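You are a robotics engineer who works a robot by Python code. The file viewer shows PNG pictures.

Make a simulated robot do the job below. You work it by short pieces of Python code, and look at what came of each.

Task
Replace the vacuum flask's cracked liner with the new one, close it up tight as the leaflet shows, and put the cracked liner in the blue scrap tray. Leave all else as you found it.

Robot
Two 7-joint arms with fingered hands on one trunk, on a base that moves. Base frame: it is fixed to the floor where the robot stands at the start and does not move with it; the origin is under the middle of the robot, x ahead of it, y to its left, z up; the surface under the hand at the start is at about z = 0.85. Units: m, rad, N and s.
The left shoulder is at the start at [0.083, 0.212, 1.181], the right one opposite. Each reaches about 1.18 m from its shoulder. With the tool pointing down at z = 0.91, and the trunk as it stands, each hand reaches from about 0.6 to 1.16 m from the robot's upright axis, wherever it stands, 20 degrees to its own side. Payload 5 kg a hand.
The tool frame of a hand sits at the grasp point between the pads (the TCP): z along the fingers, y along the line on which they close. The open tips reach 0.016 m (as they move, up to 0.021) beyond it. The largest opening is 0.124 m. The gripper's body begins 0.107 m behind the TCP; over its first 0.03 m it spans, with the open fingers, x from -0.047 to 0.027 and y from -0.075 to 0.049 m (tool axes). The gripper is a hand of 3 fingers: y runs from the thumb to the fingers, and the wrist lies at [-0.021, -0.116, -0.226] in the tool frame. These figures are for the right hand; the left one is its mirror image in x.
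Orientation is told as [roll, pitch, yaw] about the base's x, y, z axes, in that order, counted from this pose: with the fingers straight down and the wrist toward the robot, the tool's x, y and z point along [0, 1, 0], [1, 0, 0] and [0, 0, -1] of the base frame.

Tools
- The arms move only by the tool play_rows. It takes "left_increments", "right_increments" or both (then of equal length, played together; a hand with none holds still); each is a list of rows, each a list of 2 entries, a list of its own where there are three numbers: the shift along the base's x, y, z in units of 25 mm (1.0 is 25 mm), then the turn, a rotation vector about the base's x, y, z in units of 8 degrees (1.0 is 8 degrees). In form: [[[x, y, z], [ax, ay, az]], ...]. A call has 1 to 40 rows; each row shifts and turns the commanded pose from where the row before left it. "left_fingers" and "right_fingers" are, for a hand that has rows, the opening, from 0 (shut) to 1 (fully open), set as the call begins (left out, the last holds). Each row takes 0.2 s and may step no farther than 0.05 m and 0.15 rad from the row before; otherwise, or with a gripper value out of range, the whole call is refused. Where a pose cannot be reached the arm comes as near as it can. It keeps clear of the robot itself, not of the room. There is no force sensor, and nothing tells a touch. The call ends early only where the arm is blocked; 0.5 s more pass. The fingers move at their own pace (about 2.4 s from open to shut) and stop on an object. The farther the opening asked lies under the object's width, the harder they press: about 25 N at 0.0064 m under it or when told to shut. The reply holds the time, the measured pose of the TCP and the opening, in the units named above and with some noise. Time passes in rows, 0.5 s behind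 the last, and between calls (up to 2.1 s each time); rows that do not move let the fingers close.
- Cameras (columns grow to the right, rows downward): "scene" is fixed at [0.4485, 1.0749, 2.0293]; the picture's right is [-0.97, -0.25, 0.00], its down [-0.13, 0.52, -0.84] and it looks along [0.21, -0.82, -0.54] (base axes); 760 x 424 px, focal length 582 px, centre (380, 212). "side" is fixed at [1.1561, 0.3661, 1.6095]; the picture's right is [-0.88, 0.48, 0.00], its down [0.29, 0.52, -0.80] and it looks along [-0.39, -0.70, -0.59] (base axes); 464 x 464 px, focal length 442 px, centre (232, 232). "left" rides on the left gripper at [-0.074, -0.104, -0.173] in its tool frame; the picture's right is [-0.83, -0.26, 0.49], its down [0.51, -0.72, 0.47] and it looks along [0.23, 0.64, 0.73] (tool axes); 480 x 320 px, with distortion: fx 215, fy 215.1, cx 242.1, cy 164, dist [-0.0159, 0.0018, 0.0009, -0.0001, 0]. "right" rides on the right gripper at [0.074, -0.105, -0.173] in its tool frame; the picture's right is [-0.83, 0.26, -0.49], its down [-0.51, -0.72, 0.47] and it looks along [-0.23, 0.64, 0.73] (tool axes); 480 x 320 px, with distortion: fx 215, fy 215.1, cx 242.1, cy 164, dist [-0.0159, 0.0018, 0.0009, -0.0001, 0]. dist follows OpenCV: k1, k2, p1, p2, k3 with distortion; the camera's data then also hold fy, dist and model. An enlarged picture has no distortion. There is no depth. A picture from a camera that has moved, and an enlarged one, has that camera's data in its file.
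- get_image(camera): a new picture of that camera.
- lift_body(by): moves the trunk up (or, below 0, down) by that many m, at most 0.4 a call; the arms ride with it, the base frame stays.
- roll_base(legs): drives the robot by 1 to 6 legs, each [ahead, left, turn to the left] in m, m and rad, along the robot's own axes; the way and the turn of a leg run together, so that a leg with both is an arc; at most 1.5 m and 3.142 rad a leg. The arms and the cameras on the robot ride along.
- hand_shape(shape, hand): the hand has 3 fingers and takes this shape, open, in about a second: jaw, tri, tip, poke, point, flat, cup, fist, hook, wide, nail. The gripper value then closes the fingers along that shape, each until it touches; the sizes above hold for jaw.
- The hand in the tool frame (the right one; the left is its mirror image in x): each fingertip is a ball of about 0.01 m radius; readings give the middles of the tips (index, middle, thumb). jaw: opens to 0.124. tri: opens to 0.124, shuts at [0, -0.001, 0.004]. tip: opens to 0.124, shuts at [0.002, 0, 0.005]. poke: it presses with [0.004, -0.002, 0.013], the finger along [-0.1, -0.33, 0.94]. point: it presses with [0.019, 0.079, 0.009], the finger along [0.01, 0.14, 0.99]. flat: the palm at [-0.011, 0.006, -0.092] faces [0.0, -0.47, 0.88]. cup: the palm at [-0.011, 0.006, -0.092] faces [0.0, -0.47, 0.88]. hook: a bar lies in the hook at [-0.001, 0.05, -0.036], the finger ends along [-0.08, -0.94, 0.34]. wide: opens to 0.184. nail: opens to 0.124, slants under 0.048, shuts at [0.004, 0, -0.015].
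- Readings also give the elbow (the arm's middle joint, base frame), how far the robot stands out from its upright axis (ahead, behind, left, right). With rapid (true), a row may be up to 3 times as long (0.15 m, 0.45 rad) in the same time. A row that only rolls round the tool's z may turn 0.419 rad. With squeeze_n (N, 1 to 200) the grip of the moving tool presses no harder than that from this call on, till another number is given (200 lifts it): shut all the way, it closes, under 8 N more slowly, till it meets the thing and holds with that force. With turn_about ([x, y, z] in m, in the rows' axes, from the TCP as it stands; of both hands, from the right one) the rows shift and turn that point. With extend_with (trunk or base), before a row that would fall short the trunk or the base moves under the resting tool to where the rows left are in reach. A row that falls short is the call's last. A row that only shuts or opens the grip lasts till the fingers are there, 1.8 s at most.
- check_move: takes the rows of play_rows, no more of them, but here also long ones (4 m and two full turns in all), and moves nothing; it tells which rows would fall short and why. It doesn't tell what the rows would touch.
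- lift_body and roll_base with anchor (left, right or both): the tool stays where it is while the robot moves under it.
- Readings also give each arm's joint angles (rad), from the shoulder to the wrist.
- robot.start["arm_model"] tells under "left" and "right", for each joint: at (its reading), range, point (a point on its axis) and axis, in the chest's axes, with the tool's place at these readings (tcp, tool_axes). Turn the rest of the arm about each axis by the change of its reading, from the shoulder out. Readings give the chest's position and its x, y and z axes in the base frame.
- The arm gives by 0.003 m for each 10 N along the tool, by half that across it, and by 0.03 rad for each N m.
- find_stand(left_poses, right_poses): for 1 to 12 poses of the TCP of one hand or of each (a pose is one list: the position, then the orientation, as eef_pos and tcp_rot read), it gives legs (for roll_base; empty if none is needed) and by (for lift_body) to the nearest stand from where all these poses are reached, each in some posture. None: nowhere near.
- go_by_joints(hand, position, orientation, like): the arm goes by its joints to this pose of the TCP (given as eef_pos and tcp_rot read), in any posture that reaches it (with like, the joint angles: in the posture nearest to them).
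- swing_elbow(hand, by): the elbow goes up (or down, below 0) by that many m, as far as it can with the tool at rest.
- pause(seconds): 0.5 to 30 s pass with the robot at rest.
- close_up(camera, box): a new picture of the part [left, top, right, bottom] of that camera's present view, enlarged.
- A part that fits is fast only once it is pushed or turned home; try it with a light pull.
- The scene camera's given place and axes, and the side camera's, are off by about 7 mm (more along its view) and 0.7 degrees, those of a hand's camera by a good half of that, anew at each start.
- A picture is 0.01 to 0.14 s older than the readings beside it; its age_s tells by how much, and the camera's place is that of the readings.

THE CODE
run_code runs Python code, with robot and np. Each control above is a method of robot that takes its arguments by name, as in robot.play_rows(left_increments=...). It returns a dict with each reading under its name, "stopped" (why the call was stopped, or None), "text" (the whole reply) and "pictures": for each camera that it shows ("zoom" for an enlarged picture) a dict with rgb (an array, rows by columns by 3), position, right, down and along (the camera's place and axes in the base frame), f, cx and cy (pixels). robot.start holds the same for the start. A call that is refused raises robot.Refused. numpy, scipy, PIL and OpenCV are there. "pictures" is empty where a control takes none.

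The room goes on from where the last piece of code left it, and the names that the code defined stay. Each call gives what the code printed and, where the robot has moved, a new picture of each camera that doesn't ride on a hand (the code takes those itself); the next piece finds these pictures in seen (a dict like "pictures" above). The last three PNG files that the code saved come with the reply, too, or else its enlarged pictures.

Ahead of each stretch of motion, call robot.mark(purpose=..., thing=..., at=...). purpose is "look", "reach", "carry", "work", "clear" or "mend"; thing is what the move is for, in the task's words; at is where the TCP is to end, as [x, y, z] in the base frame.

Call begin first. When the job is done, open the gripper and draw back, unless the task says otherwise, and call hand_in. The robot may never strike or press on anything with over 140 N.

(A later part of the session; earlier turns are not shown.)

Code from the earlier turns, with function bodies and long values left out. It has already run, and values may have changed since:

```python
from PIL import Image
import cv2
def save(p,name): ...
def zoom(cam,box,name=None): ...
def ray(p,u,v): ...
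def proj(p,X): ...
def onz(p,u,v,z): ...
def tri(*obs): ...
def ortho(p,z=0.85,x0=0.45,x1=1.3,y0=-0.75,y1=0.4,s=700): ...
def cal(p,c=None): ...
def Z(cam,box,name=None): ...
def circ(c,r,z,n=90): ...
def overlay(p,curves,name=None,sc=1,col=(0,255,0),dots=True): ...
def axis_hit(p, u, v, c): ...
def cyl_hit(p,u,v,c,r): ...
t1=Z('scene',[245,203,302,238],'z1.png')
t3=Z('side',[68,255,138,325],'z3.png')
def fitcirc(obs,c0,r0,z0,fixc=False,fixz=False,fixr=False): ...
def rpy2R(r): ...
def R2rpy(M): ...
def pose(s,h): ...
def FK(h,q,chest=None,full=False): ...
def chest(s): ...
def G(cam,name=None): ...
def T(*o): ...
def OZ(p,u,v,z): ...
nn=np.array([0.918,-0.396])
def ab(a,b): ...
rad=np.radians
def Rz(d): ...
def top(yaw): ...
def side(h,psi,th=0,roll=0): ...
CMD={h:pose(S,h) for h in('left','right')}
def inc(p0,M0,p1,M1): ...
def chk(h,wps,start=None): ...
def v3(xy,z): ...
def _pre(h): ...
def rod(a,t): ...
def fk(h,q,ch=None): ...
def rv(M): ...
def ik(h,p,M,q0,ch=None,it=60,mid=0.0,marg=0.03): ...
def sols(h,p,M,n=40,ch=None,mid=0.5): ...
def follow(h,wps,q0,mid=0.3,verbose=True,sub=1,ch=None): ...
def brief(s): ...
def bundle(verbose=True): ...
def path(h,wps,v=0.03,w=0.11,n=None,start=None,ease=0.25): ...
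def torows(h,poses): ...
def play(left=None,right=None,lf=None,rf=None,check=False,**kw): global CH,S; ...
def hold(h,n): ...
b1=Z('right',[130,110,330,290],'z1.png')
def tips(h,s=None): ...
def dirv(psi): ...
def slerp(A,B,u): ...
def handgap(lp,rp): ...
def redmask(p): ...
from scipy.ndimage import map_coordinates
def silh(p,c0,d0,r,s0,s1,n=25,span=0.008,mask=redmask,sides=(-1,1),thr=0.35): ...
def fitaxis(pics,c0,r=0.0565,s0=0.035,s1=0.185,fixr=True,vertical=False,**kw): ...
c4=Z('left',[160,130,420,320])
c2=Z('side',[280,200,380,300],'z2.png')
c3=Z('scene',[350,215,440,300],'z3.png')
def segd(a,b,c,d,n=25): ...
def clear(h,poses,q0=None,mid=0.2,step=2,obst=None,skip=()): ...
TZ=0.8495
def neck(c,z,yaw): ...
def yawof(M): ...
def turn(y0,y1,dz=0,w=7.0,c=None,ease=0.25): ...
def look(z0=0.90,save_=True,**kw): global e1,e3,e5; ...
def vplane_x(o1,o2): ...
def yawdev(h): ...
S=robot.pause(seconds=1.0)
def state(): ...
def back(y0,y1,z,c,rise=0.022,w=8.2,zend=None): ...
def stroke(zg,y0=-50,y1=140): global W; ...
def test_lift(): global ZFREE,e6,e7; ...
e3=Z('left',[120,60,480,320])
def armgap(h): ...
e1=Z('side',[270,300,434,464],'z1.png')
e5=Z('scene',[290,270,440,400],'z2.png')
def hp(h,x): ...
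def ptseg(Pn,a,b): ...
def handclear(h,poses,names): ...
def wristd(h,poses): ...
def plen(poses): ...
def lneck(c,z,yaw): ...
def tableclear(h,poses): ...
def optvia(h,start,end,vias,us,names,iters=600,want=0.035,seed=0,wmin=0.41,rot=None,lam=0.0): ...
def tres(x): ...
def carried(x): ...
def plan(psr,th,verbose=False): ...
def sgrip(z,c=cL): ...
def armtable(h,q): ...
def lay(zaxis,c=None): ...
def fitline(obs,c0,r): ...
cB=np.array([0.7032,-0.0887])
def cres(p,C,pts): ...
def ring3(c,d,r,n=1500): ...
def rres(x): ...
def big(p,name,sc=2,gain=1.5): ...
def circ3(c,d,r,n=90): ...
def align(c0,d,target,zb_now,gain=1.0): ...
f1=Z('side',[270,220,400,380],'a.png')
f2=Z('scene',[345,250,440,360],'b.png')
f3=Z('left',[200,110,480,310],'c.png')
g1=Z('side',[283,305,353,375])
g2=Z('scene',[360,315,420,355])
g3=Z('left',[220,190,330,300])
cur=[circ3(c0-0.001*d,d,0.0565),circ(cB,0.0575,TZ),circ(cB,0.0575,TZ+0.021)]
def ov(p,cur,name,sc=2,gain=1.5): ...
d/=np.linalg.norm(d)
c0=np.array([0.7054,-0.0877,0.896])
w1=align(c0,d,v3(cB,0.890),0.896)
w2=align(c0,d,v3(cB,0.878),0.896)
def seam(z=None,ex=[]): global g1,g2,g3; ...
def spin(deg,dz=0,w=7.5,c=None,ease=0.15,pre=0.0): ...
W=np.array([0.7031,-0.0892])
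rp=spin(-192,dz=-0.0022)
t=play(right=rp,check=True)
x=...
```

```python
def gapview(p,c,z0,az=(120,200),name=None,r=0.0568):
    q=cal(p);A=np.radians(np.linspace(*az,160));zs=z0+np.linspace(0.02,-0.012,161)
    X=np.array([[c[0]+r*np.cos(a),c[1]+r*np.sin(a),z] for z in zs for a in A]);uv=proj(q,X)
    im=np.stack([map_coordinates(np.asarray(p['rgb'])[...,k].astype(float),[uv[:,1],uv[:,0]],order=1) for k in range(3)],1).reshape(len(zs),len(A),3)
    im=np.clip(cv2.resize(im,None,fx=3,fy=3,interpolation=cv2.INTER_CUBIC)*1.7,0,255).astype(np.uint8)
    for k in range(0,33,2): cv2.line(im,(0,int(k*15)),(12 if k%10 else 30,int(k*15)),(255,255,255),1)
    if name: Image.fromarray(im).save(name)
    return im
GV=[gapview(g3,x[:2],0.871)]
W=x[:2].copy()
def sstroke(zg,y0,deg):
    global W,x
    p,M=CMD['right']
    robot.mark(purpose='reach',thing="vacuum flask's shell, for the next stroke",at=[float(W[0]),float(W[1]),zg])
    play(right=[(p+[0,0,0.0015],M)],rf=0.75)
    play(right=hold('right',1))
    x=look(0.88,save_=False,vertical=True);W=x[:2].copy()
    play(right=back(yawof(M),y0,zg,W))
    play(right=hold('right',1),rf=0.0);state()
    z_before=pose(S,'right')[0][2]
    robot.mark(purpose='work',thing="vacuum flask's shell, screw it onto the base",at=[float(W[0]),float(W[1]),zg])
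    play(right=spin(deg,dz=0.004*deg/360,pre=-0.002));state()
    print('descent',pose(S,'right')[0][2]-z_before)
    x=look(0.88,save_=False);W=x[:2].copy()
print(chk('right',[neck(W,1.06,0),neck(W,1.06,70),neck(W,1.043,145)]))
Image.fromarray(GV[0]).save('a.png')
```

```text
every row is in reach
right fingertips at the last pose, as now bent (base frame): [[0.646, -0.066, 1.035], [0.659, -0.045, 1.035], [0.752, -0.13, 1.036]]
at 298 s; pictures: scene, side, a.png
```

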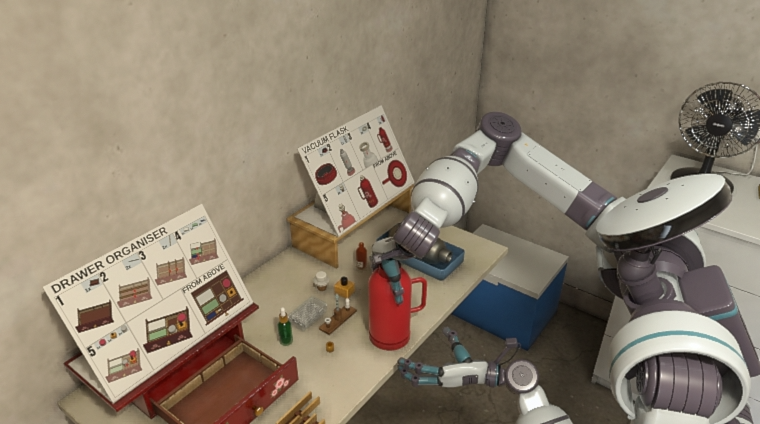

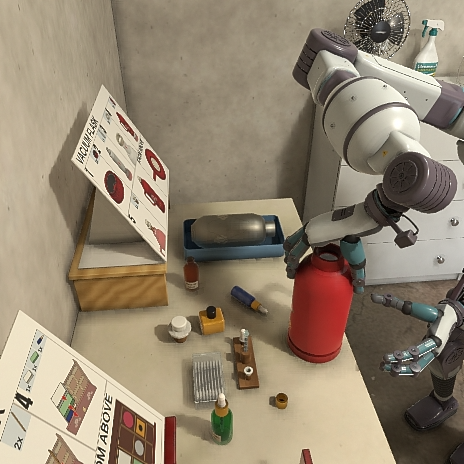

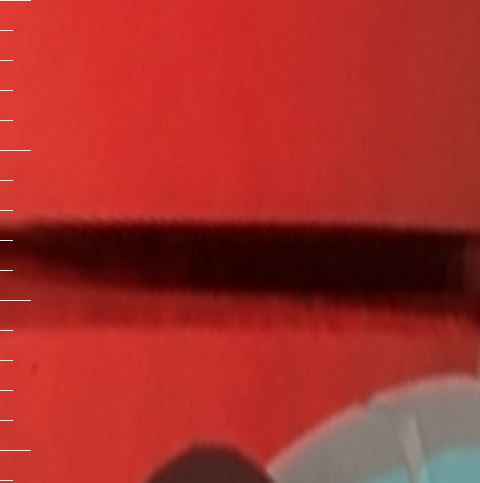

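```python
def sstroke(zg,y0,deg):
    global W,x
    p,M=CMD['right']
    robot.mark(purpose='reach',thing="vacuum flask's shell, for the next stroke",at=[float(W[0]),float(W[1]),zg])
    play(right=[(p+[0,0,0.0015],M)]*2,rf=0.75)
    x=look(0.88,save_=False,vertical=True);W=x[:2].copy()
    play(right=back(yawof(M),y0,zg,W))
    play(right=hold('right',1),rf=0.0);state()
    z_before=pose(S,'right')[0][2]
    robot.mark(purpose='work',thing="vacuum flask's shell, screw it onto the base",at=[float(W[0]),float(W[1]),zg])
    play(right=spin(deg,dz=0.004*deg/360,pre=-0.002));state()
    print('descent',pose(S,'right')[0][2]-z_before)
    x=look(0.88,save_=False);W=x[:2].copy()
sstroke(1.0435,145,-197)
seam()
GV.append(gapview(g3,W,0.871));Image.fromarray(np.hstack(GV[-2:])).save('c.png')
```

```text
t 298.5 stopped None
left [ 0.596  -0.0178  0.9069] [-90.1   3.9  55.1] open 0.141 q [0.555, 0.325, -0.813, 2.339, -0.979, -1.105, 2.59] el [0.1074, 0.335, 0.7072]
right [ 0.7082 -0.0893  1.0412] [ -1.8  -0.2 -52.1] open 0.1087 q [2.553, 0.52, -1.862, 1.922, 1.398, -1.808, 2.201] el [0.4853, -0.4192, 1.3344]
chest [0.0673, 0.0006, 1.1789] [0.5292, 0.0001, 0.8485] base [-0.0024, -0.0, 0.003]
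["right joints allow a turn about the tool's z of: [1.396, -4.887]"]
right dev mm [-0.   0.  -2.6] deg [ 0.4 -0.1 -0.1] tips [[0.0085, 0.061, 0.005], [-0.0164, 0.0612, 0.0048], [-0.0006, -0.0691, 0.0033]]
axis at z=0.880: [ 0.7027 -0.0906] tilt deg [ 0. -0.] r 0.0565 {('side', -1): (22, 0.04), ('side', 1): (21, -0.09), ('scene', -1): (20, -0.56), ('scene', 1): (25, -0.15), ('left', 1): (24, 0.15), ('left', -1): (16, 1.01)}
t 305.7 stopped None
left [ 0.596  -0.0178  0.9068] [-90.1   3.9  55.1] open 0.141 q [0.553, 0.325, -0.813, 2.337, -0.981, -1.103, 2.592] el [0.1089, 0.339, 0.7064]
right [ 0.6998 -0.0937  1.0412] [  0.1  -0.2 144.9] open 0.1353 q [2.204, 0.602, -1.482, 1.466, 2.276, -1.737, -1.557] el [0.4976, -0.4569, 1.2015]
chest [0.0663, 0.0002, 1.1795] [0.5288, 0.0001, 0.8487] base [-0.0024, -0.0, 0.003]
["right joints allow a turn about the tool's z of: [4.712, -1.396]"]
right dev mm [ 0.3 -1.1 -2.3] deg [ 0.   0.3 -0.1] tips [[0.0078, 0.0732, 0.0026], [-0.0152, 0.078, 0.0012], [-0.0002, -0.0789, -0.0016]]
t 307.8 stopped None
left [ 0.5957 -0.0177  0.9069] [-90.1   3.9  55.1] open 0.141 q [0.553, 0.325, -0.813, 2.337, -0.981, -1.103, 2.592] el [0.1089, 0.339, 0.7064]
right [ 0.6981 -0.0937  1.0414] [  0.1  -0.2 144.9] open 0.1129 q [2.206, 0.602, -1.482, 1.464, 2.276, -1.737, -1.555] el [0.4972, -0.4536, 1.2037]
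chest [0.0659, 0.0003, 1.1796] [0.5286, 0.0002, 0.8489] base [-0.0024, -0.0, 0.003]
["right joints allow a turn about the tool's z of: [4.712, -1.396]"]
right dev mm [-1.4 -1.1 -2.1] deg [ 0.   0.3 -0.1] tips [[0.0084, 0.0605, 0.0069], [-0.0148, 0.0578, 0.0058], [-0.0001, -0.0712, 0.0033]]
dev 0.13 -0.1 L [[-0.0091, 0.0795, -0.0012], [0.0159, 0.0804, 0.0002], [-0.0006, -0.0801, -0.0027]] R [[0.0084, 0.0605, 0.0069], [-0.0148, 0.0578, 0.0058], [-0.0001, -0.0712, 0.0033]]
t 314.5 stopped None
left [ 0.5953 -0.0179  0.9076] [-90.1   3.9  55.1] open 0.141 q [0.557, 0.323, -0.813, 2.342, -0.977, -1.107, 2.587] el [0.1079, 0.34, 0.7058]
right [ 0.7072 -0.0906  1.0403] [  0.4  -0.2 -52.1] open 0.1162 q [2.548, 0.539, -1.852, 1.948, 1.374, -1.796, 2.229] el [0.4808, -0.428, 1.3285]
chest [0.0659, -0.0002, 1.1767] [0.5297, -0.0001, 0.8482] base [-0.0024, -0.0, 0.003]
["right joints allow a turn about the tool's z of: [1.396, -4.887]"]
right dev mm [ 0.8 -1.   1. ] deg [ 0.1 -0.5 -0.1] tips [[0.0079, 0.0591, 0.0064], [-0.0158, 0.0565, 0.0053], [-0.0007, -0.071, 0.0026]]
dev 0.13 -0.14 L [[-0.0091, 0.0795, -0.0012], [0.0159, 0.0804, 0.0002], [-0.0006, -0.0801, -0.0027]] R [[0.0079, 0.0591, 0.0064], [-0.0158, 0.0565, 0.0053], [-0.0007, -0.071, 0.0026]]
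descent -0.001100000000000101
axis at z=0.880: [ 0.7006 -0.0904] tilt deg [-0.64  1.01] r 0.0565 {('side', -1): (12, -0.01), ('side', 1): (22, -0.57), ('scene', -1): (25, -0.4), ('scene', 1): (19, -0.09), ('left', 1): (11, 1.18), ('left', -1): (22, 0.4)}
at 314 s; pictures: scene, side, a.png, b.png, c.png
```

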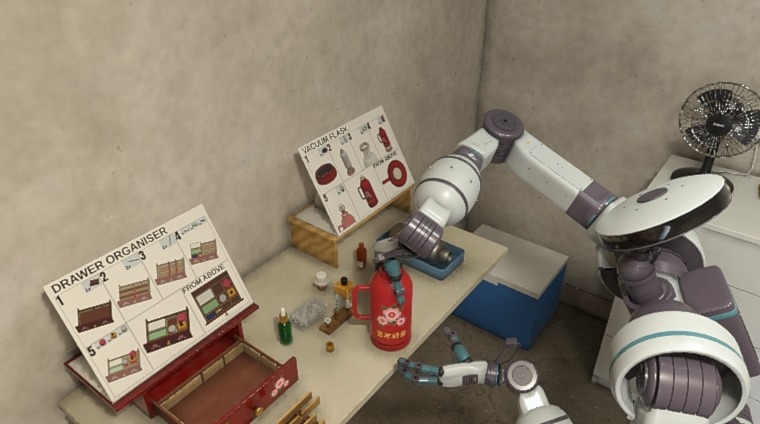

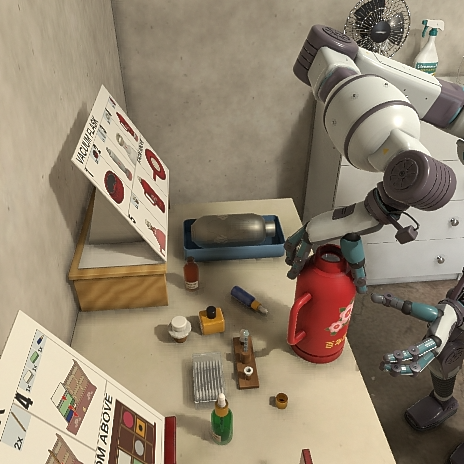

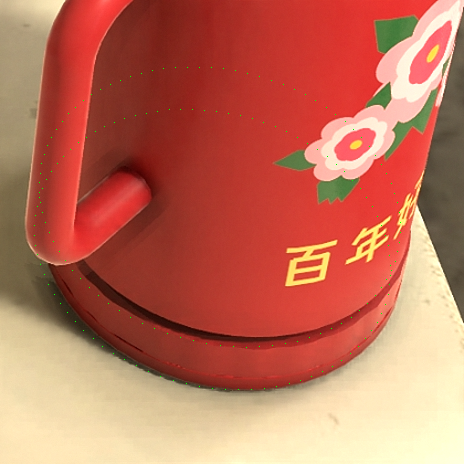

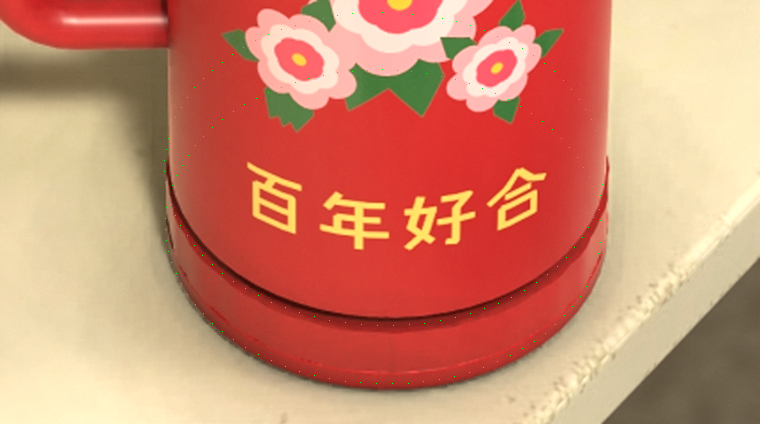

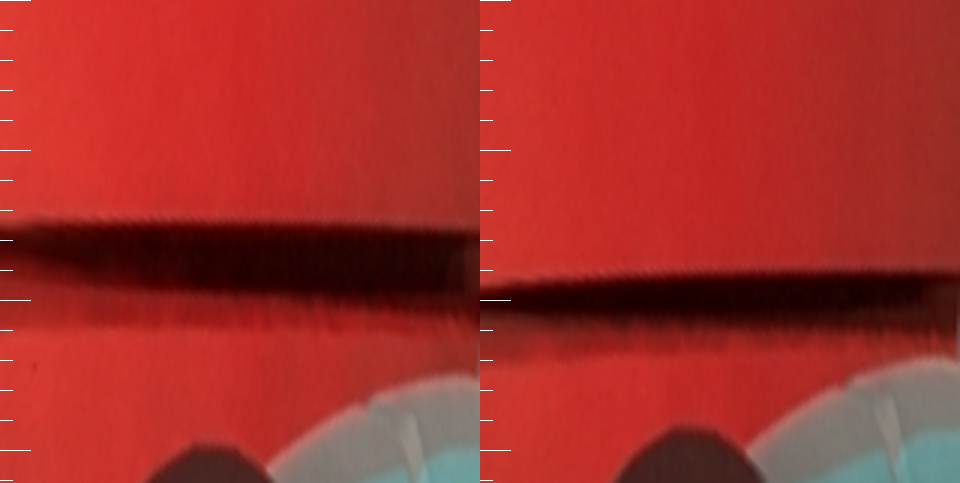

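```python
p,M=CMD['right']
robot.mark(purpose='reach',thing="vacuum flask's shell, for the next stroke",at=[float(W[0]),float(W[1]),1.043])
play(right=hold('right',1),rf=0.75);state()
x=look(0.88,save_=True)
x=fitaxis([e1,e5,e3],v3(W,0.88),s0=0.03,s1=0.17,vertical=True);W=x[:2].copy()
```

```text
t 316.1 stopped None
left [ 0.596  -0.0179  0.9069] [-90.1   3.9  55.1] open 0.141 q [0.557, 0.323, -0.813, 2.342, -0.977, -1.107, 2.587] el [0.1071, 0.3395, 0.7041]
right [ 0.7073 -0.0897  1.0367] [  0.   -0.1 -52.1] open 0.1359 q [2.545, 0.538, -1.854, 1.946, 1.375, -1.796, 2.229] el [0.4792, -0.4272, 1.3316]
chest [0.0678, -0.0004, 1.1765] [0.5305, 0.0, 0.8477] base [-0.0024, -0.0, 0.003]
["right joints allow a turn about the tool's z of: [1.396, -4.887]"]
right dev mm [ 0.9 -0.1 -2.6] deg [-0.  -0.  -0.1] tips [[0.008, 0.0782, -0.0005], [-0.0154, 0.0778, 0.0011], [0.0004, -0.0803, -0.0018]]
dev 0.13 -0.08 L [[-0.0091, 0.0795, -0.0012], [0.0159, 0.0804, 0.0002], [-0.0006, -0.0801, -0.0027]] R [[0.008, 0.0782, -0.0005], [-0.0154, 0.0778, 0.0011], [0.0004, -0.0803, -0.0018]]
axis at z=0.880: [ 0.7001 -0.0888] tilt deg [-0.39  0.32] r 0.0565 {('side', -1): (15, -0.34), ('side', 1): (20, -0.65), ('scene', -1): (25, -0.37), ('scene', 1): (19, -0.1), ('left', 1): (12, 0.42), ('left', -1): (22, 0.67)}
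axis at z=0.880: [ 0.6994 -0.0883] tilt deg [-0. -0.] r 0.0565 {('side', -1): (16, -0.17), ('side', 1): (18, -0.83), ('scene', -1): (25, -0.43), ('scene', 1): (18, -0.07), ('left', 1): (12, 0.58), ('left', -1): (22, 0.5)}
at 316 s; pictures: scene, side, z1.png, z2.png, z3.png
```

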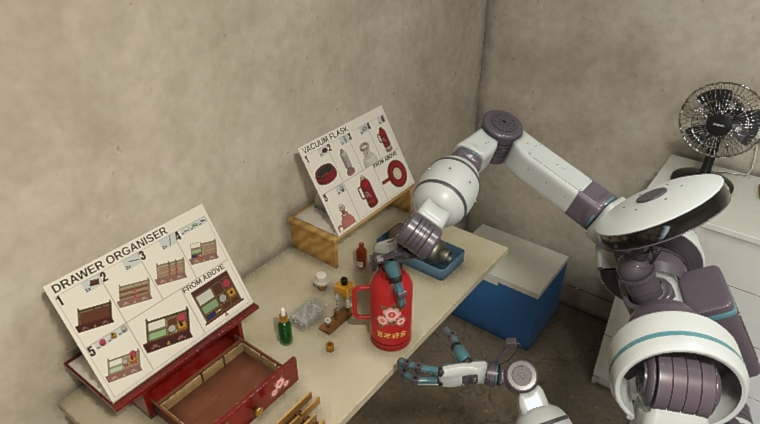

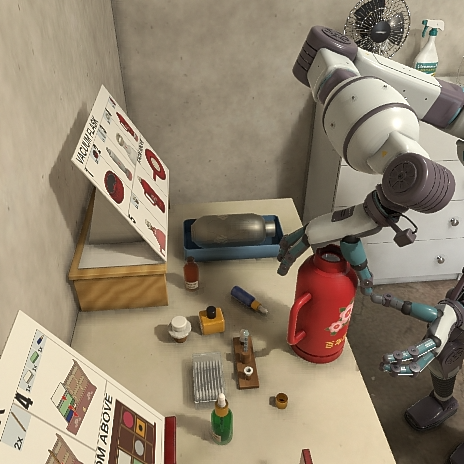

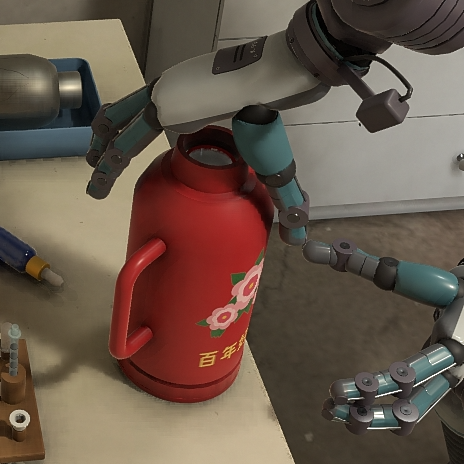

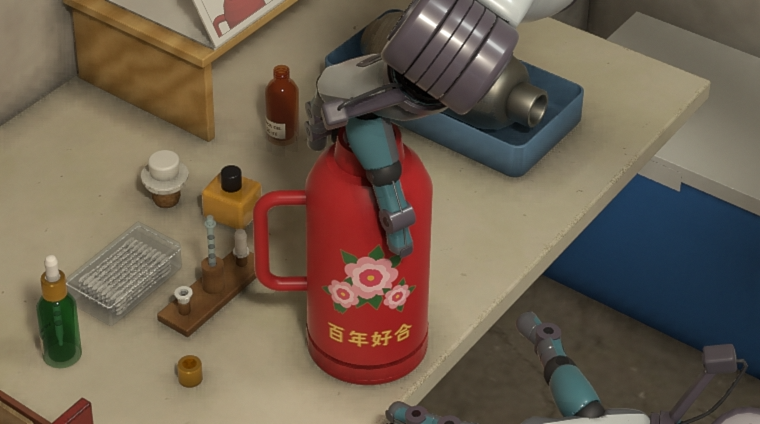

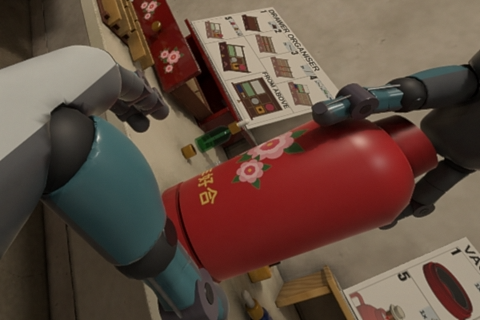

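```python
print(nn, W@nn[:2])
def sstroke2(zg,y0,deg,press=-0.0015):
    global W,x
    p,M=CMD['right']
    play(right=back(yawof(M),y0,zg,W))
    play(right=hold('right',1),rf=0.0);state()
    z_before=pose(S,'right')[0][2]
    robot.mark(purpose='work',thing="vacuum flask's shell, screw it onto the base",at=[float(W[0]),float(W[1]),zg])
    play(right=spin(deg,dz=0.004*deg/360,pre=press));state()
    print('descent',pose(S,'right')[0][2]-z_before)
    x=look(0.88,save_=False);W=x[:2].copy()
W=np.array([0.7000,-0.0884])
sstroke2(1.042,145,-197)
seam()
GV.append(gapview(g3,W,0.871));Image.fromarray(np.hstack(GV[-2:])).save('c.png')
```

```text
[ 0.918 -0.396] 0.676986966254576
t 322.3 stopped None
left [ 0.5959 -0.018   0.9068] [-90.1   3.9  55.1] open 0.141 q [0.552, 0.326, -0.815, 2.335, -0.983, -1.101, 2.597] el [0.1073, 0.342, 0.7104]
right [ 0.6979 -0.0907  1.0386] [ -0.1  -0.3 144.6] open 0.1359 q [2.189, 0.604, -1.47, 1.475, 2.265, -1.73, -1.548] el [0.4957, -0.454, 1.1991]
chest [0.0665, -0.0009, 1.1799] [0.5273, -0.0001, 0.8497] base [-0.0024, -0.0, 0.003]
["right joints allow a turn about the tool's z of: [4.712, -1.571]"]
right dev mm [ 1.1 -0.3 -3.4] deg [ 0.3  0.2 -0.4] tips [[0.008, 0.0782, -0.0005], [-0.0148, 0.0786, 0.0007], [0.0001, -0.079, -0.0012]]
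t 324.2 stopped None
left [ 0.5965 -0.0195  0.9061] [-90.1   3.9  55.1] open 0.141 q [0.552, 0.326, -0.815, 2.335, -0.983, -1.101, 2.597] el [0.1073, 0.342, 0.7104]
right [ 0.6981 -0.0911  1.0378] [ -0.1   0.  144.7] open 0.1102 q [2.19, 0.604, -1.471, 1.477, 2.264, -1.726, -1.546] el [0.4957, -0.454, 1.1991]
chest [0.0668, -0.0009, 1.1799] [0.5275, 0.0, 0.8496] base [-0.0024, -0.0, 0.003]
["right joints allow a turn about the tool's z of: [4.712, -1.571]"]
right dev mm [ 1.3 -0.7 -4.2] deg [ 0.  -0.  -0.3] tips [[0.0092, 0.0625, 0.006], [-0.0142, 0.0629, 0.0048], [0.0011, -0.0638, 0.0041]]
dev 0.13 -0.33 L [[-0.0091, 0.0795, -0.0012], [0.0159, 0.0804, 0.0002], [-0.0006, -0.0801, -0.0027]] R [[0.0092, 0.0625, 0.006], [-0.0142, 0.0629, 0.0048], [0.0011, -0.0638, 0.0041]]
t 330.7 stopped None
left [ 0.5962 -0.0194  0.9062] [-90.1   3.9  55.1] open 0.141 q [0.552, 0.325, -0.813, 2.335, -0.983, -1.101, 2.594] el [0.1054, 0.339, 0.7068]
right [ 0.7043 -0.0883  1.036 ] [  0.2  -0.1 -52.5] open 0.1104 q [2.525, 0.539, -1.84, 1.951, 1.367, -1.808, 2.239] el [0.4824, -0.4293, 1.327]
chest [0.0663, -0.0, 1.1817] [0.5278, 0.0001, 0.8493] base [-0.0024, -0.0, 0.003]
["right joints allow a turn about the tool's z of: [1.222, -4.887]"]
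right dev mm [ 0.6 -0.9 -2.3] deg [ 0.  -0.3 -0.5] tips [[0.0086, 0.0626, 0.0061], [-0.0159, 0.0625, 0.0041], [-0.0005, -0.063, 0.0052]]
dev 0.13 -0.48 L [[-0.0091, 0.0795, -0.0012], [0.0159, 0.0804, 0.0002], [-0.0006, -0.0801, -0.0027]] R [[0.0086, 0.0626, 0.0061], [-0.0159, 0.0625, 0.0041], [-0.0005, -0.063, 0.0052]]
descent -0.0018000000000000238
axis at z=0.880: [ 0.7028 -0.0909] tilt deg [-0.04 -0.14] r 0.0565 {('side', -1): (16, 0.08), ('side', 1): (23, -0.07), ('scene', 1): (25, -0.11), ('scene', -1): (21, -0.82), ('left', 1): (21, 0.07), ('left', -1): (21, 0.7)}
at 331 s; pictures: scene, side, a.png, b.png, c.png
```

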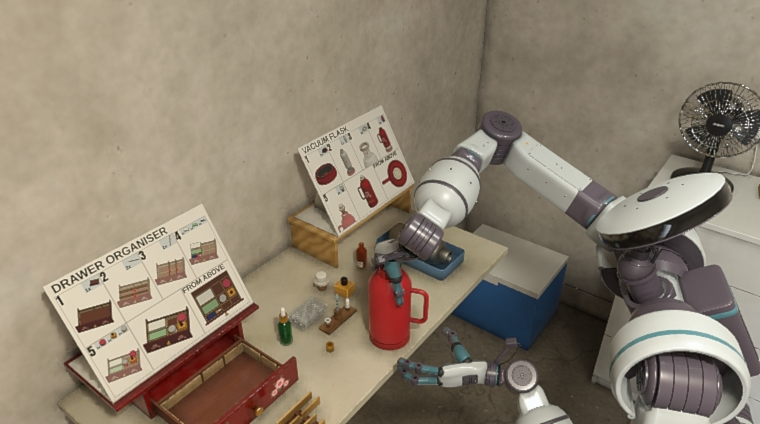

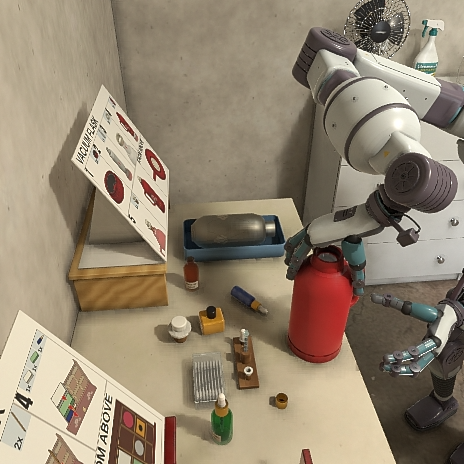

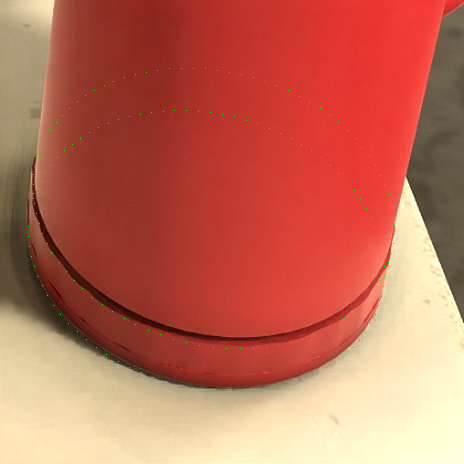

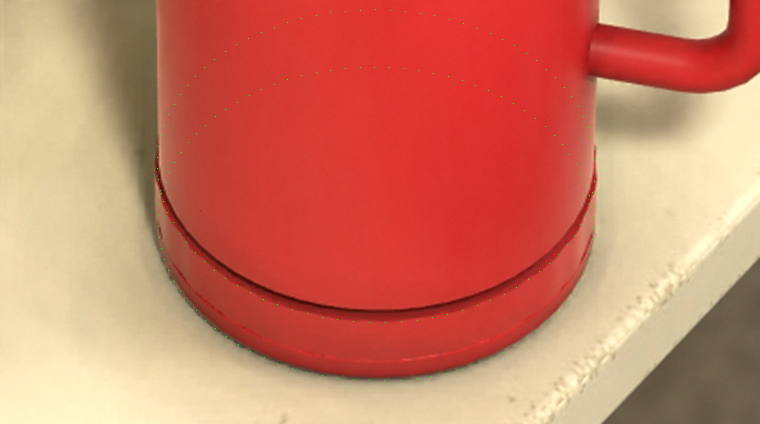

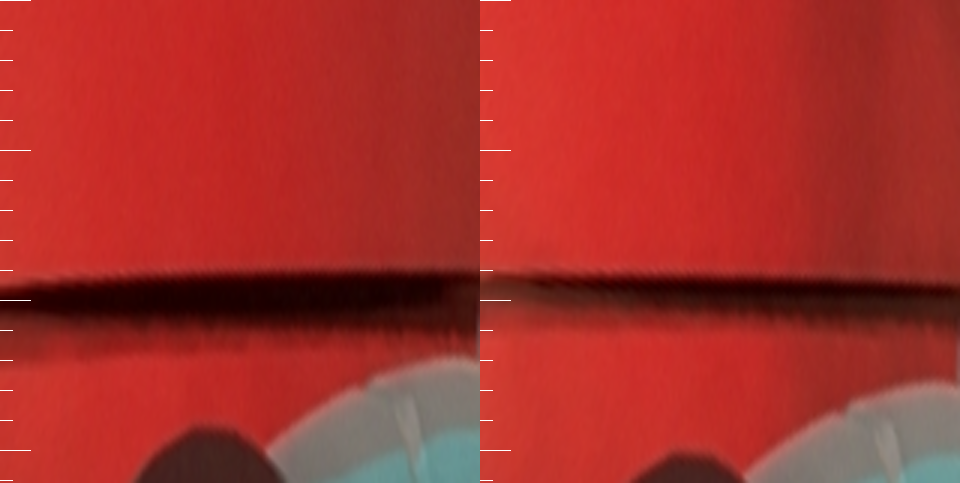

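```python
robot.mark(purpose='reach',thing="vacuum flask's shell, for the next stroke",at=[float(W[0]),float(W[1]),1.04])
play(right=hold('right',1),rf=0.75);state()
x=look(0.88,save_=False,vertical=True);W=x[:2].copy()
def handlecur(c,az,dz=0):
    u=np.array([np.cos(rad(az)),np.sin(rad(az)),0]);c=v3(c,0)
    pts=[c+u*r+[0,0,z+dz] for r,z in [(r,0.917) for r in np.linspace(0.057,0.09,12)]+[(0.098,z) for z in np.linspace(0.925,1.015,30)]+[(r,1.023) for r in np.linspace(0.057,0.09,12)]]
    return np.array(pts)
ov(e3,[handlecur(W,179,0.003)],'a.png');ov(e5,[handlecur(W,179,0.003)],'b.png')
for k,v in list(globals().items()):
    if isinstance(v,dict) and 'rgb' in v: print(k,v.get('cam'),np.asarray(v['rgb']).shape,np.round(v['position'],3),round(v['f']),round(v['cx']),round(v['cy']),v.get('time'))
```

```text
t 332.1 stopped None
left [ 0.5963 -0.0195  0.9063] [-90.1   3.9  55.1] open 0.141 q [0.552, 0.325, -0.813, 2.335, -0.981, -1.101, 2.594] el [0.1054, 0.339, 0.7068]
right [ 0.704  -0.0878  1.0356] [  0.    0.1 -52.4] open 0.1366 q [2.524, 0.538, -1.84, 1.951, 1.367, -1.81, 2.239] el [0.483, -0.4262, 1.3275]
chest [0.0665, -0.0001, 1.1817] [0.5279, 0.0, 0.8493] base [-0.0024, -0.0, 0.003]
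["right joints allow a turn about the tool's z of: [1.222, -4.887]"]
right dev mm [ 0.3 -0.4 -2.7] deg [ 0.   0.  -0.4] tips [[0.0096, 0.0788, 0.0006], [-0.0158, 0.0788, 0.0007], [-0.0003, -0.0802, -0.0006]]
dev 0.13 -0.43 L [[-0.0091, 0.0795, -0.0012], [0.0159, 0.0804, 0.0002], [-0.0006, -0.0801, -0.0027]] R [[0.0096, 0.0788, 0.0006], [-0.0158, 0.0788, 0.0007], [-0.0003, -0.0802, -0.0006]]
axis at z=0.880: [ 0.7026 -0.091 ] tilt deg [-0. -0.] r 0.0565 {('side', -1): (13, 0.02), ('side', 1): (24, -0.04), ('scene', 1): (25, -0.17), ('scene', -1): (21, -0.78), ('left', 1): (23, 0.13), ('left', -1): (21, 0.68)}
zA scene (424, 760, 3) [0.448 1.075 2.029] 2470 804 51 None
zB side (464, 464, 3) [1.156 0.366 1.61 ] 1464 636 -60 None
zC side (464, 464, 3) [1.156 0.366 1.61 ] 1863 -34 198 None
zL left (320, 480, 3) [0.681 0.021 1.375] 534 -108 417 None
zR right (320, 480, 3) [ 0.501 -0.326  1.409] 617 348 418 None
zR2 right (320, 480, 3) [ 0.501 -0.326  1.409] 424 394 8 None
S0 scene (424, 760, 3) [0.448 1.075 2.029] 582 380 212 None
D0 side (464, 464, 3) [1.156 0.366 1.61 ] 442 232 232 None
L0 left (320, 480, 3) [0.681 0.021 1.375] 215 242 164 None
R0 right (320, 480, 3) [ 0.501 -0.326  1.409] 215 242 164 None
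zS1 scene (424, 760, 3) [0.448 1.075 2.029] 2744 653 -273 None
zD1 side (464, 464, 3) [1.156 0.366 1.61 ] 1464 206 -159 None
zL1 left (320, 480, 3) [0.681 0.021 1.375] 560 -138 131 None
zR1 right (320, 480, 3) [ 0.501 -0.326  1.409] 450 468 265 None
zS2 scene (424, 760, 3) [0.448 1.075 2.029] 2470 41 30 None
zD2 side (464, 464, 3) [1.156 0.366 1.61 ] 1206 196 142 None
t1 scene (424, 760, 3) [0.448 1.075 2.029] 7056 1670 109 None
t2 scene (424, 760, 3) [0.448 1.075 2.029] 6174 1456 -488 None
t3 side (464, 464, 3) [1.156 0.366 1.61 ] 2928 1087 -152 None
h1 side (464, 464, 3) [1.156 0.366 1.61 ] 1464 23 769 None
h2 side (464, 464, 3) [1.156 0.366 1.61 ] 1242 -188 174 None
h3 scene (424, 760, 3) [0.448 1.075 2.029] 2245 33 547 None
a side (464, 464, 3) [1.156 0.366 1.61 ] 2562 -365 12 None
b side (464, 464, 3) [1.156 0.366 1.61 ] 2562 -365 12 None
h4 side (464, 464, 3) [1.156 0.366 1.61 ] 1242 -188 174 None
h5 scene (424, 760, 3) [0.448 1.075 2.029] 2470 550 93 None
k1 side (464, 464, 3) [1.156 0.366 1.61 ] 1576 221 221 None
k2 side (464, 464, 3) [1.156 0.366 1.61 ] 1139 521 237 None
k3 right (320, 480, 3) [ 0.501 -0.326  1.409] 402 234 252 None
q1 side (464, 464, 3) [1.156 0.366 1.61 ] 2928 -318 -467 None
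g1 side (464, 464, 3) [1.156 0.366 1.61 ] 2928 -338 -484 None
a1 right (320, 480, 3) [ 0.767 -0.167  1.398] 686 311 173 None
a2 right (320, 480, 3) [ 0.767 -0.167  1.398] 484 542 67 None
a3 side (464, 464, 3) [1.156 0.366 1.61 ] 1366 269 563 None
b1 right (320, 480, 3) [ 0.98  -0.165  1.288] 380 262 96 None
b2 side (464, 464, 3) [1.156 0.366 1.61 ] 1025 515 74 None
b3 scene (424, 760, 3) [0.448 1.075 2.029] 1900 706 137 None
c1 left (320, 480, 3) [ 0.503 -0.075  0.985] 215 242 164 None
c2 side (464, 464, 3) [1.156 0.366 1.61 ] 2050 -223 148 None
c3 scene (424, 760, 3) [0.448 1.075 2.029] 2906 305 -15 None
zz scene (424, 760, 3) [0.448 1.075 2.029] 1764 441 339 None
c4 left (320, 480, 3) [ 0.503 -0.075  0.985] 357 158 57 None
c5 right (320, 480, 3) [0.698 0.033 1.263] 380 262 96 None
d1 side (464, 464, 3) [1.156 0.366 1.61 ] 1708 472 8 None
d2 scene (424, 760, 3) [0.448 1.075 2.029] 2245 573 46 None
d3 side (464, 464, 3) [1.156 0.366 1.61 ] 2050 -223 102 None
d4 scene (424, 760, 3) [0.448 1.075 2.029] 6860 1057 -624 None
d5 side (464, 464, 3) [1.156 0.366 1.61 ] 3416 634 -487 None
d6 right (320, 480, 3) [ 0.824 -0.256  1.129] 572 246 91 None
e1 side (464, 464, 3) [1.156 0.366 1.61 ] 1025 -19 97 None
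e2 scene (424, 760, 3) [0.448 1.075 2.029] 3528 259 -533 None
e3 left (320, 480, 3) [ 0.395 -0.002  0.987] 259 176 128 None
e4 side (464, 464, 3) [1.156 0.366 1.61 ] 1366 -71 68 None
e5 scene (424, 760, 3) [0.448 1.075 2.029] 1703 336 -23 None
f1 side (464, 464, 3) [1.156 0.366 1.61 ] 1281 -67 35 None
f2 scene (424, 760, 3) [0.448 1.075 2.029] 2245 332 -146 None
f3 left (320, 480, 3) [ 0.396 -0.003  0.987] 337 84 86 None
e6 side (464, 464, 3) [1.156 0.366 1.61 ] 2562 -278 -423 None
e7 side (464, 464, 3) [1.156 0.366 1.61 ] 2562 -278 -423 None
e8 left (320, 480, 3) [ 0.397 -0.     0.985] 682 135 -114 None
i1 side (464, 464, 3) [1.156 0.366 1.61 ] 1025 -19 97 None
i2 scene (424, 760, 3) [0.448 1.075 2.029] 1703 336 -23 None
i3 left (320, 480, 3) [ 0.397 -0.     0.985] 259 176 128 None
j1 scene (424, 760, 3) [0.448 1.075 2.029] 2166 492 -364 None
j2 side (464, 464, 3) [1.156 0.366 1.61 ] 876 4 4 None
r1 scene (424, 760, 3) [0.448 1.075 2.029] 5743 276 -424 None
r2 left (320, 480, 3) [ 0.396 -0.     0.985] 679 -232 173 None
r3 right (320, 480, 3) [0.663 0.01  1.183] 210 242 164 None
m1 left (320, 480, 3) [ 0.582 -0.124  1.284] 489 222 78 None
m2 side (464, 464, 3) [1.156 0.366 1.61 ] 2562 -336 99 None
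m3 right (320, 480, 3) [ 0.594 -0.354  1.309] 215 242 164 None
n1 right (320, 480, 3) [ 0.646 -0.298  1.366] 215 242 164 None
n2 side (464, 464, 3) [1.156 0.366 1.61 ] 1576 221 221 None
n3 scene (424, 760, 3) [0.448 1.075 2.029] 3528 17 -18 None
q2 right (320, 480, 3) [ 0.493 -0.289  1.27 ] 911 611 231 None
o1 side (464, 464, 3) [1.156 0.366 1.61 ] 2050 -84 195 None
o2 side (464, 464, 3) [1.156 0.366 1.61 ] 1281 209 238 None
o3 scene (424, 760, 3) [0.448 1.075 2.029] 2744 121 -38 None
p1 right (320, 480, 3) [ 0.574 -0.097  1.245] 324 281 82 None
p2 side (464, 464, 3) [1.156 0.366 1.61 ] 1242 -44 48 None
p3 scene (424, 760, 3) [0.448 1.075 2.029] 2148 196 63 None
q3 side (464, 464, 3) [1.156 0.366 1.61 ] 1863 -55 219 None
m4 right (320, 480, 3) [ 0.594 -0.354  1.309] 847 486 513 None
m5 scene (424, 760, 3) [0.448 1.075 2.029] 6174 380 -403 None
ps side (464, 464, 3) [1.156 0.366 1.61 ] 442 232 232 None
pc scene (424, 760, 3) [0.448 1.075 2.029] 582 380 212 None
f4 right (320, 480, 3) [ 0.733 -0.216  1.433] 296 285 103 None
g2 scene (424, 760, 3) [0.448 1.075 2.029] 6174 274 -1092 None
g3 left (320, 480, 3) [ 0.395 -0.002  0.987] 621 144 -75 None
at 332 s; pictures: scene, side, a.png, b.png
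```

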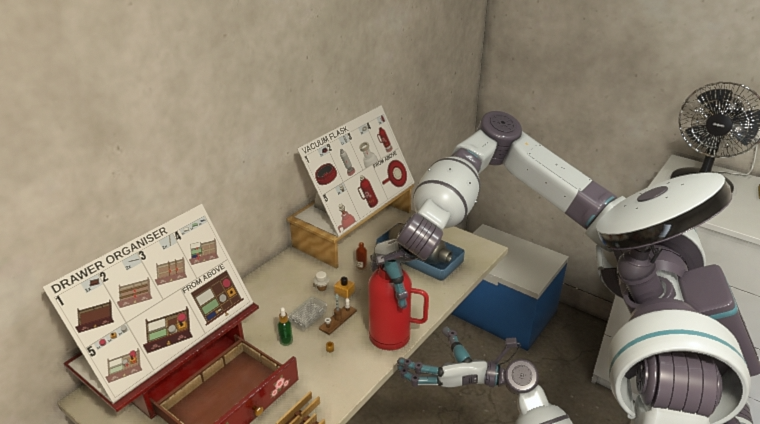

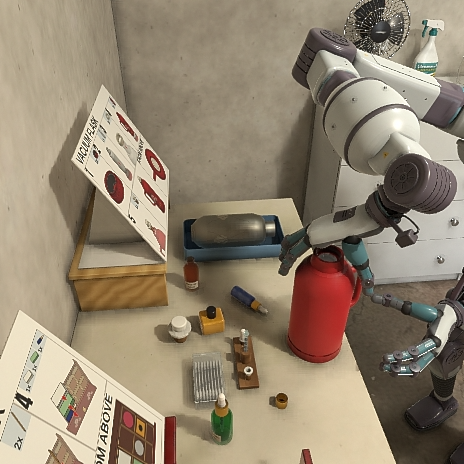

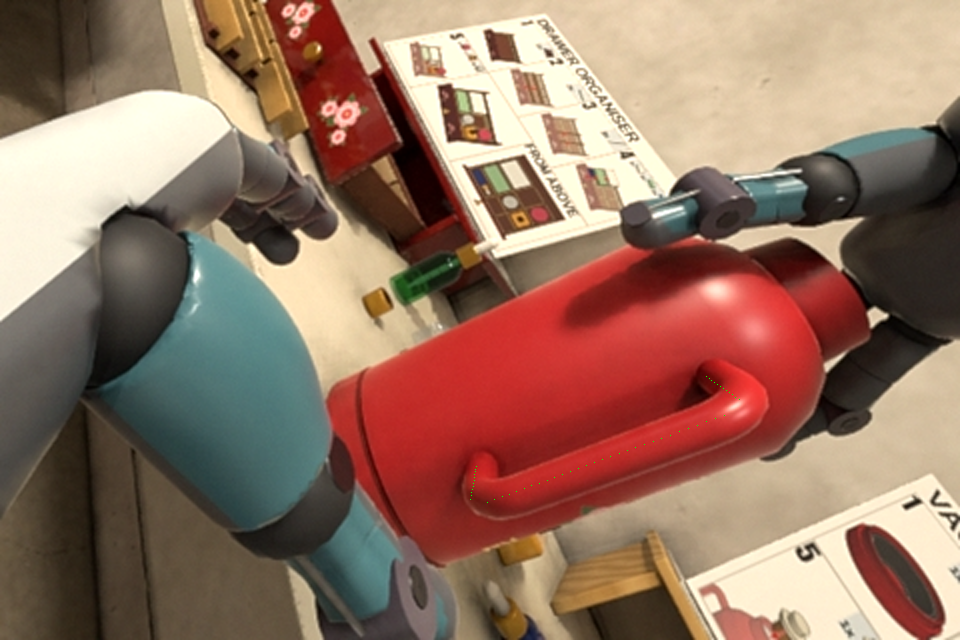

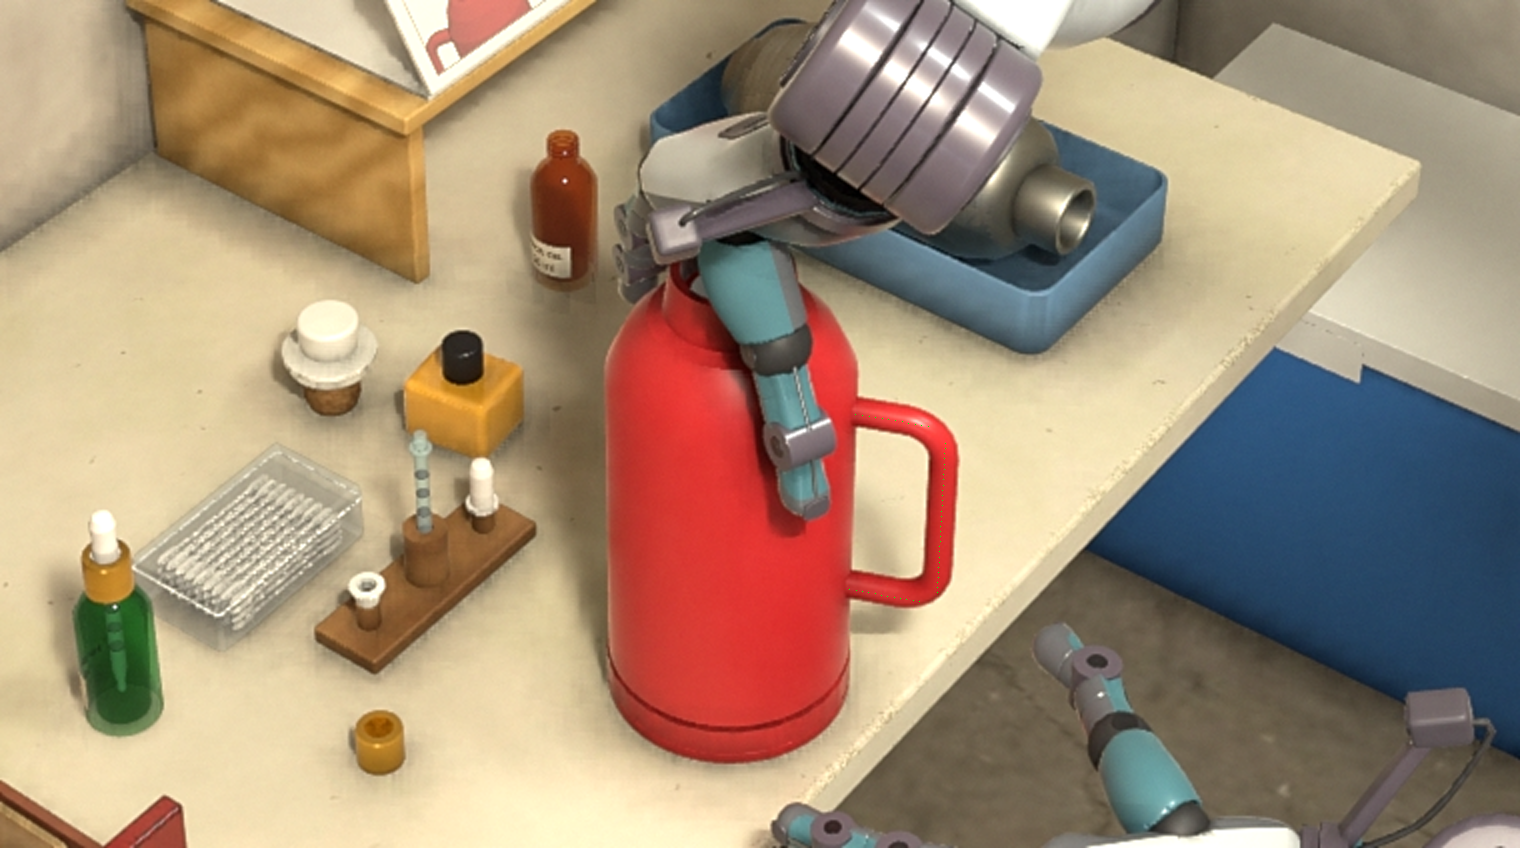

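```python
big(c4,'a.png',sc=2,gain=1.5);big(c3,'b.png',sc=2,gain=1.4);big(c2,'c.png',sc=2,gain=1.4)
```

```text
at 332 s; pictures: a.png, b.png, c.png
```

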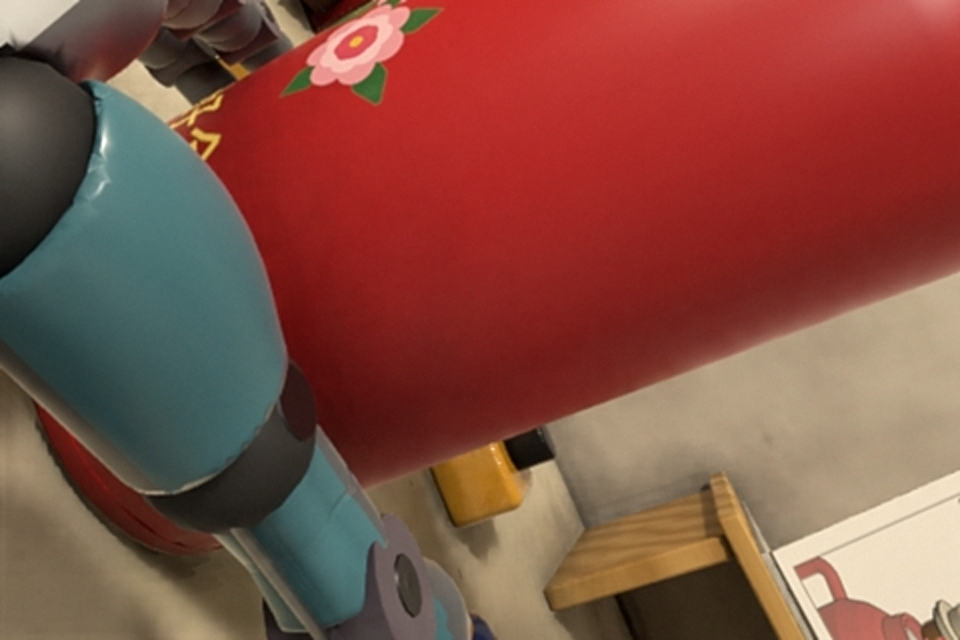

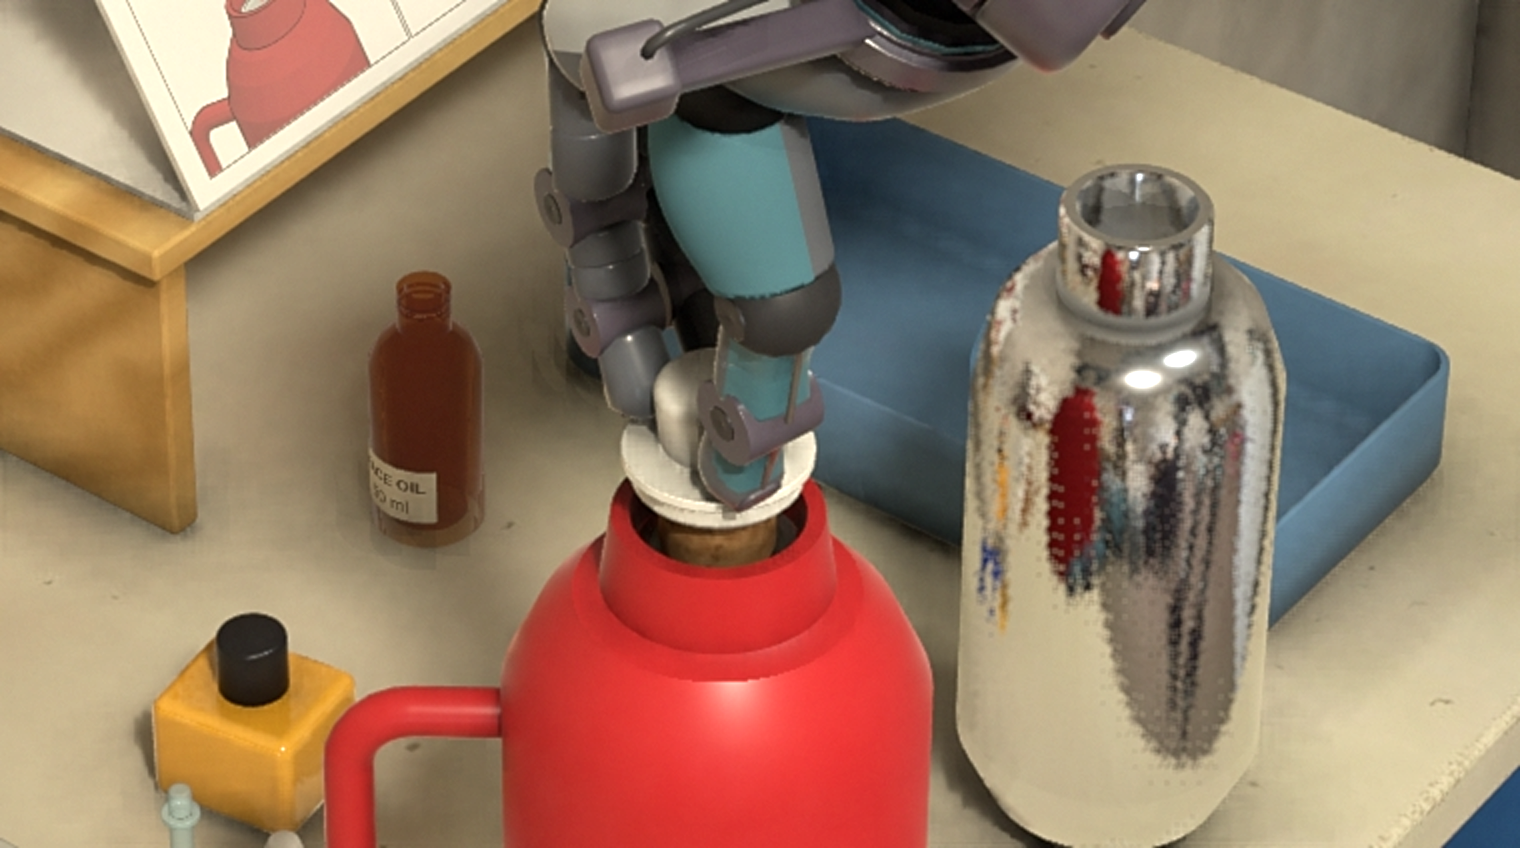

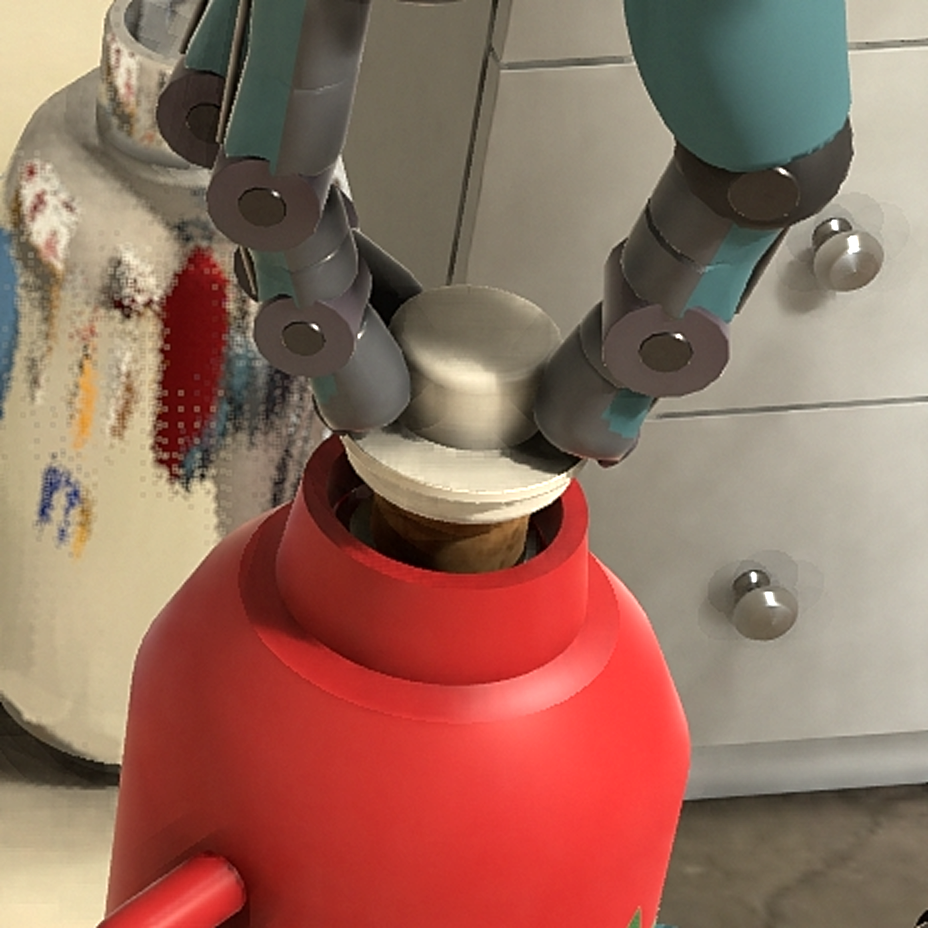

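```python
F0=np.array([1.0857,-0.240]);L=[]
for k,v in list(globals().items()):
    if isinstance(v,dict) and 'rgb' in v and 'cam' in v:
        H,Wd=np.asarray(v['rgb']).shape[:2];uv=proj(cal(v),v3(F0,0.871))[0];D=np.linalg.norm(v3(F0,0.871)-v['position'])
        if 0<uv[0]<Wd and 0<uv[1]<H and (v3(F0,0.871)-v['position'])@np.array(v['along'])>0: L.append((round(v['f']/D),k))
print(sorted(L,reverse=True))
big(t3,'a.png',sc=2,gain=1.4);big(t1,'b.png',sc=1,gain=1.4);big(b1,'c.png',sc=2,gain=1.4)
```

```text
[(3311, 't2'), (1554, 'd6'), (1528, 'zB'), (1472, 'zS1'), (1325, 'zA'), (1325, 'h5'), (1204, 'd2'), (1107, 'a1'), (1070, 'b2'), (1019, 'b3'), (924, 'e8'), (913, 'i2'), (913, 'e5'), (869, 'b1'), (839, 'g3'), (780, 'a2'), (772, 'zR'), (766, 'zL'), (579, 'c4'), (563, 'zR1'), (503, 'k3'), (499, 'p1'), (461, 'ps'), (461, 'D0'), (457, 'f3'), (351, 'i3'), (350, 'e3'), (349, 'c1'), (324, 'n1'), (322, 'm3'), (312, 'pc'), (312, 'S0'), (309, 'L0'), (269, 'R0')]
at 332 s; pictures: a.png, b.png, c.png
```

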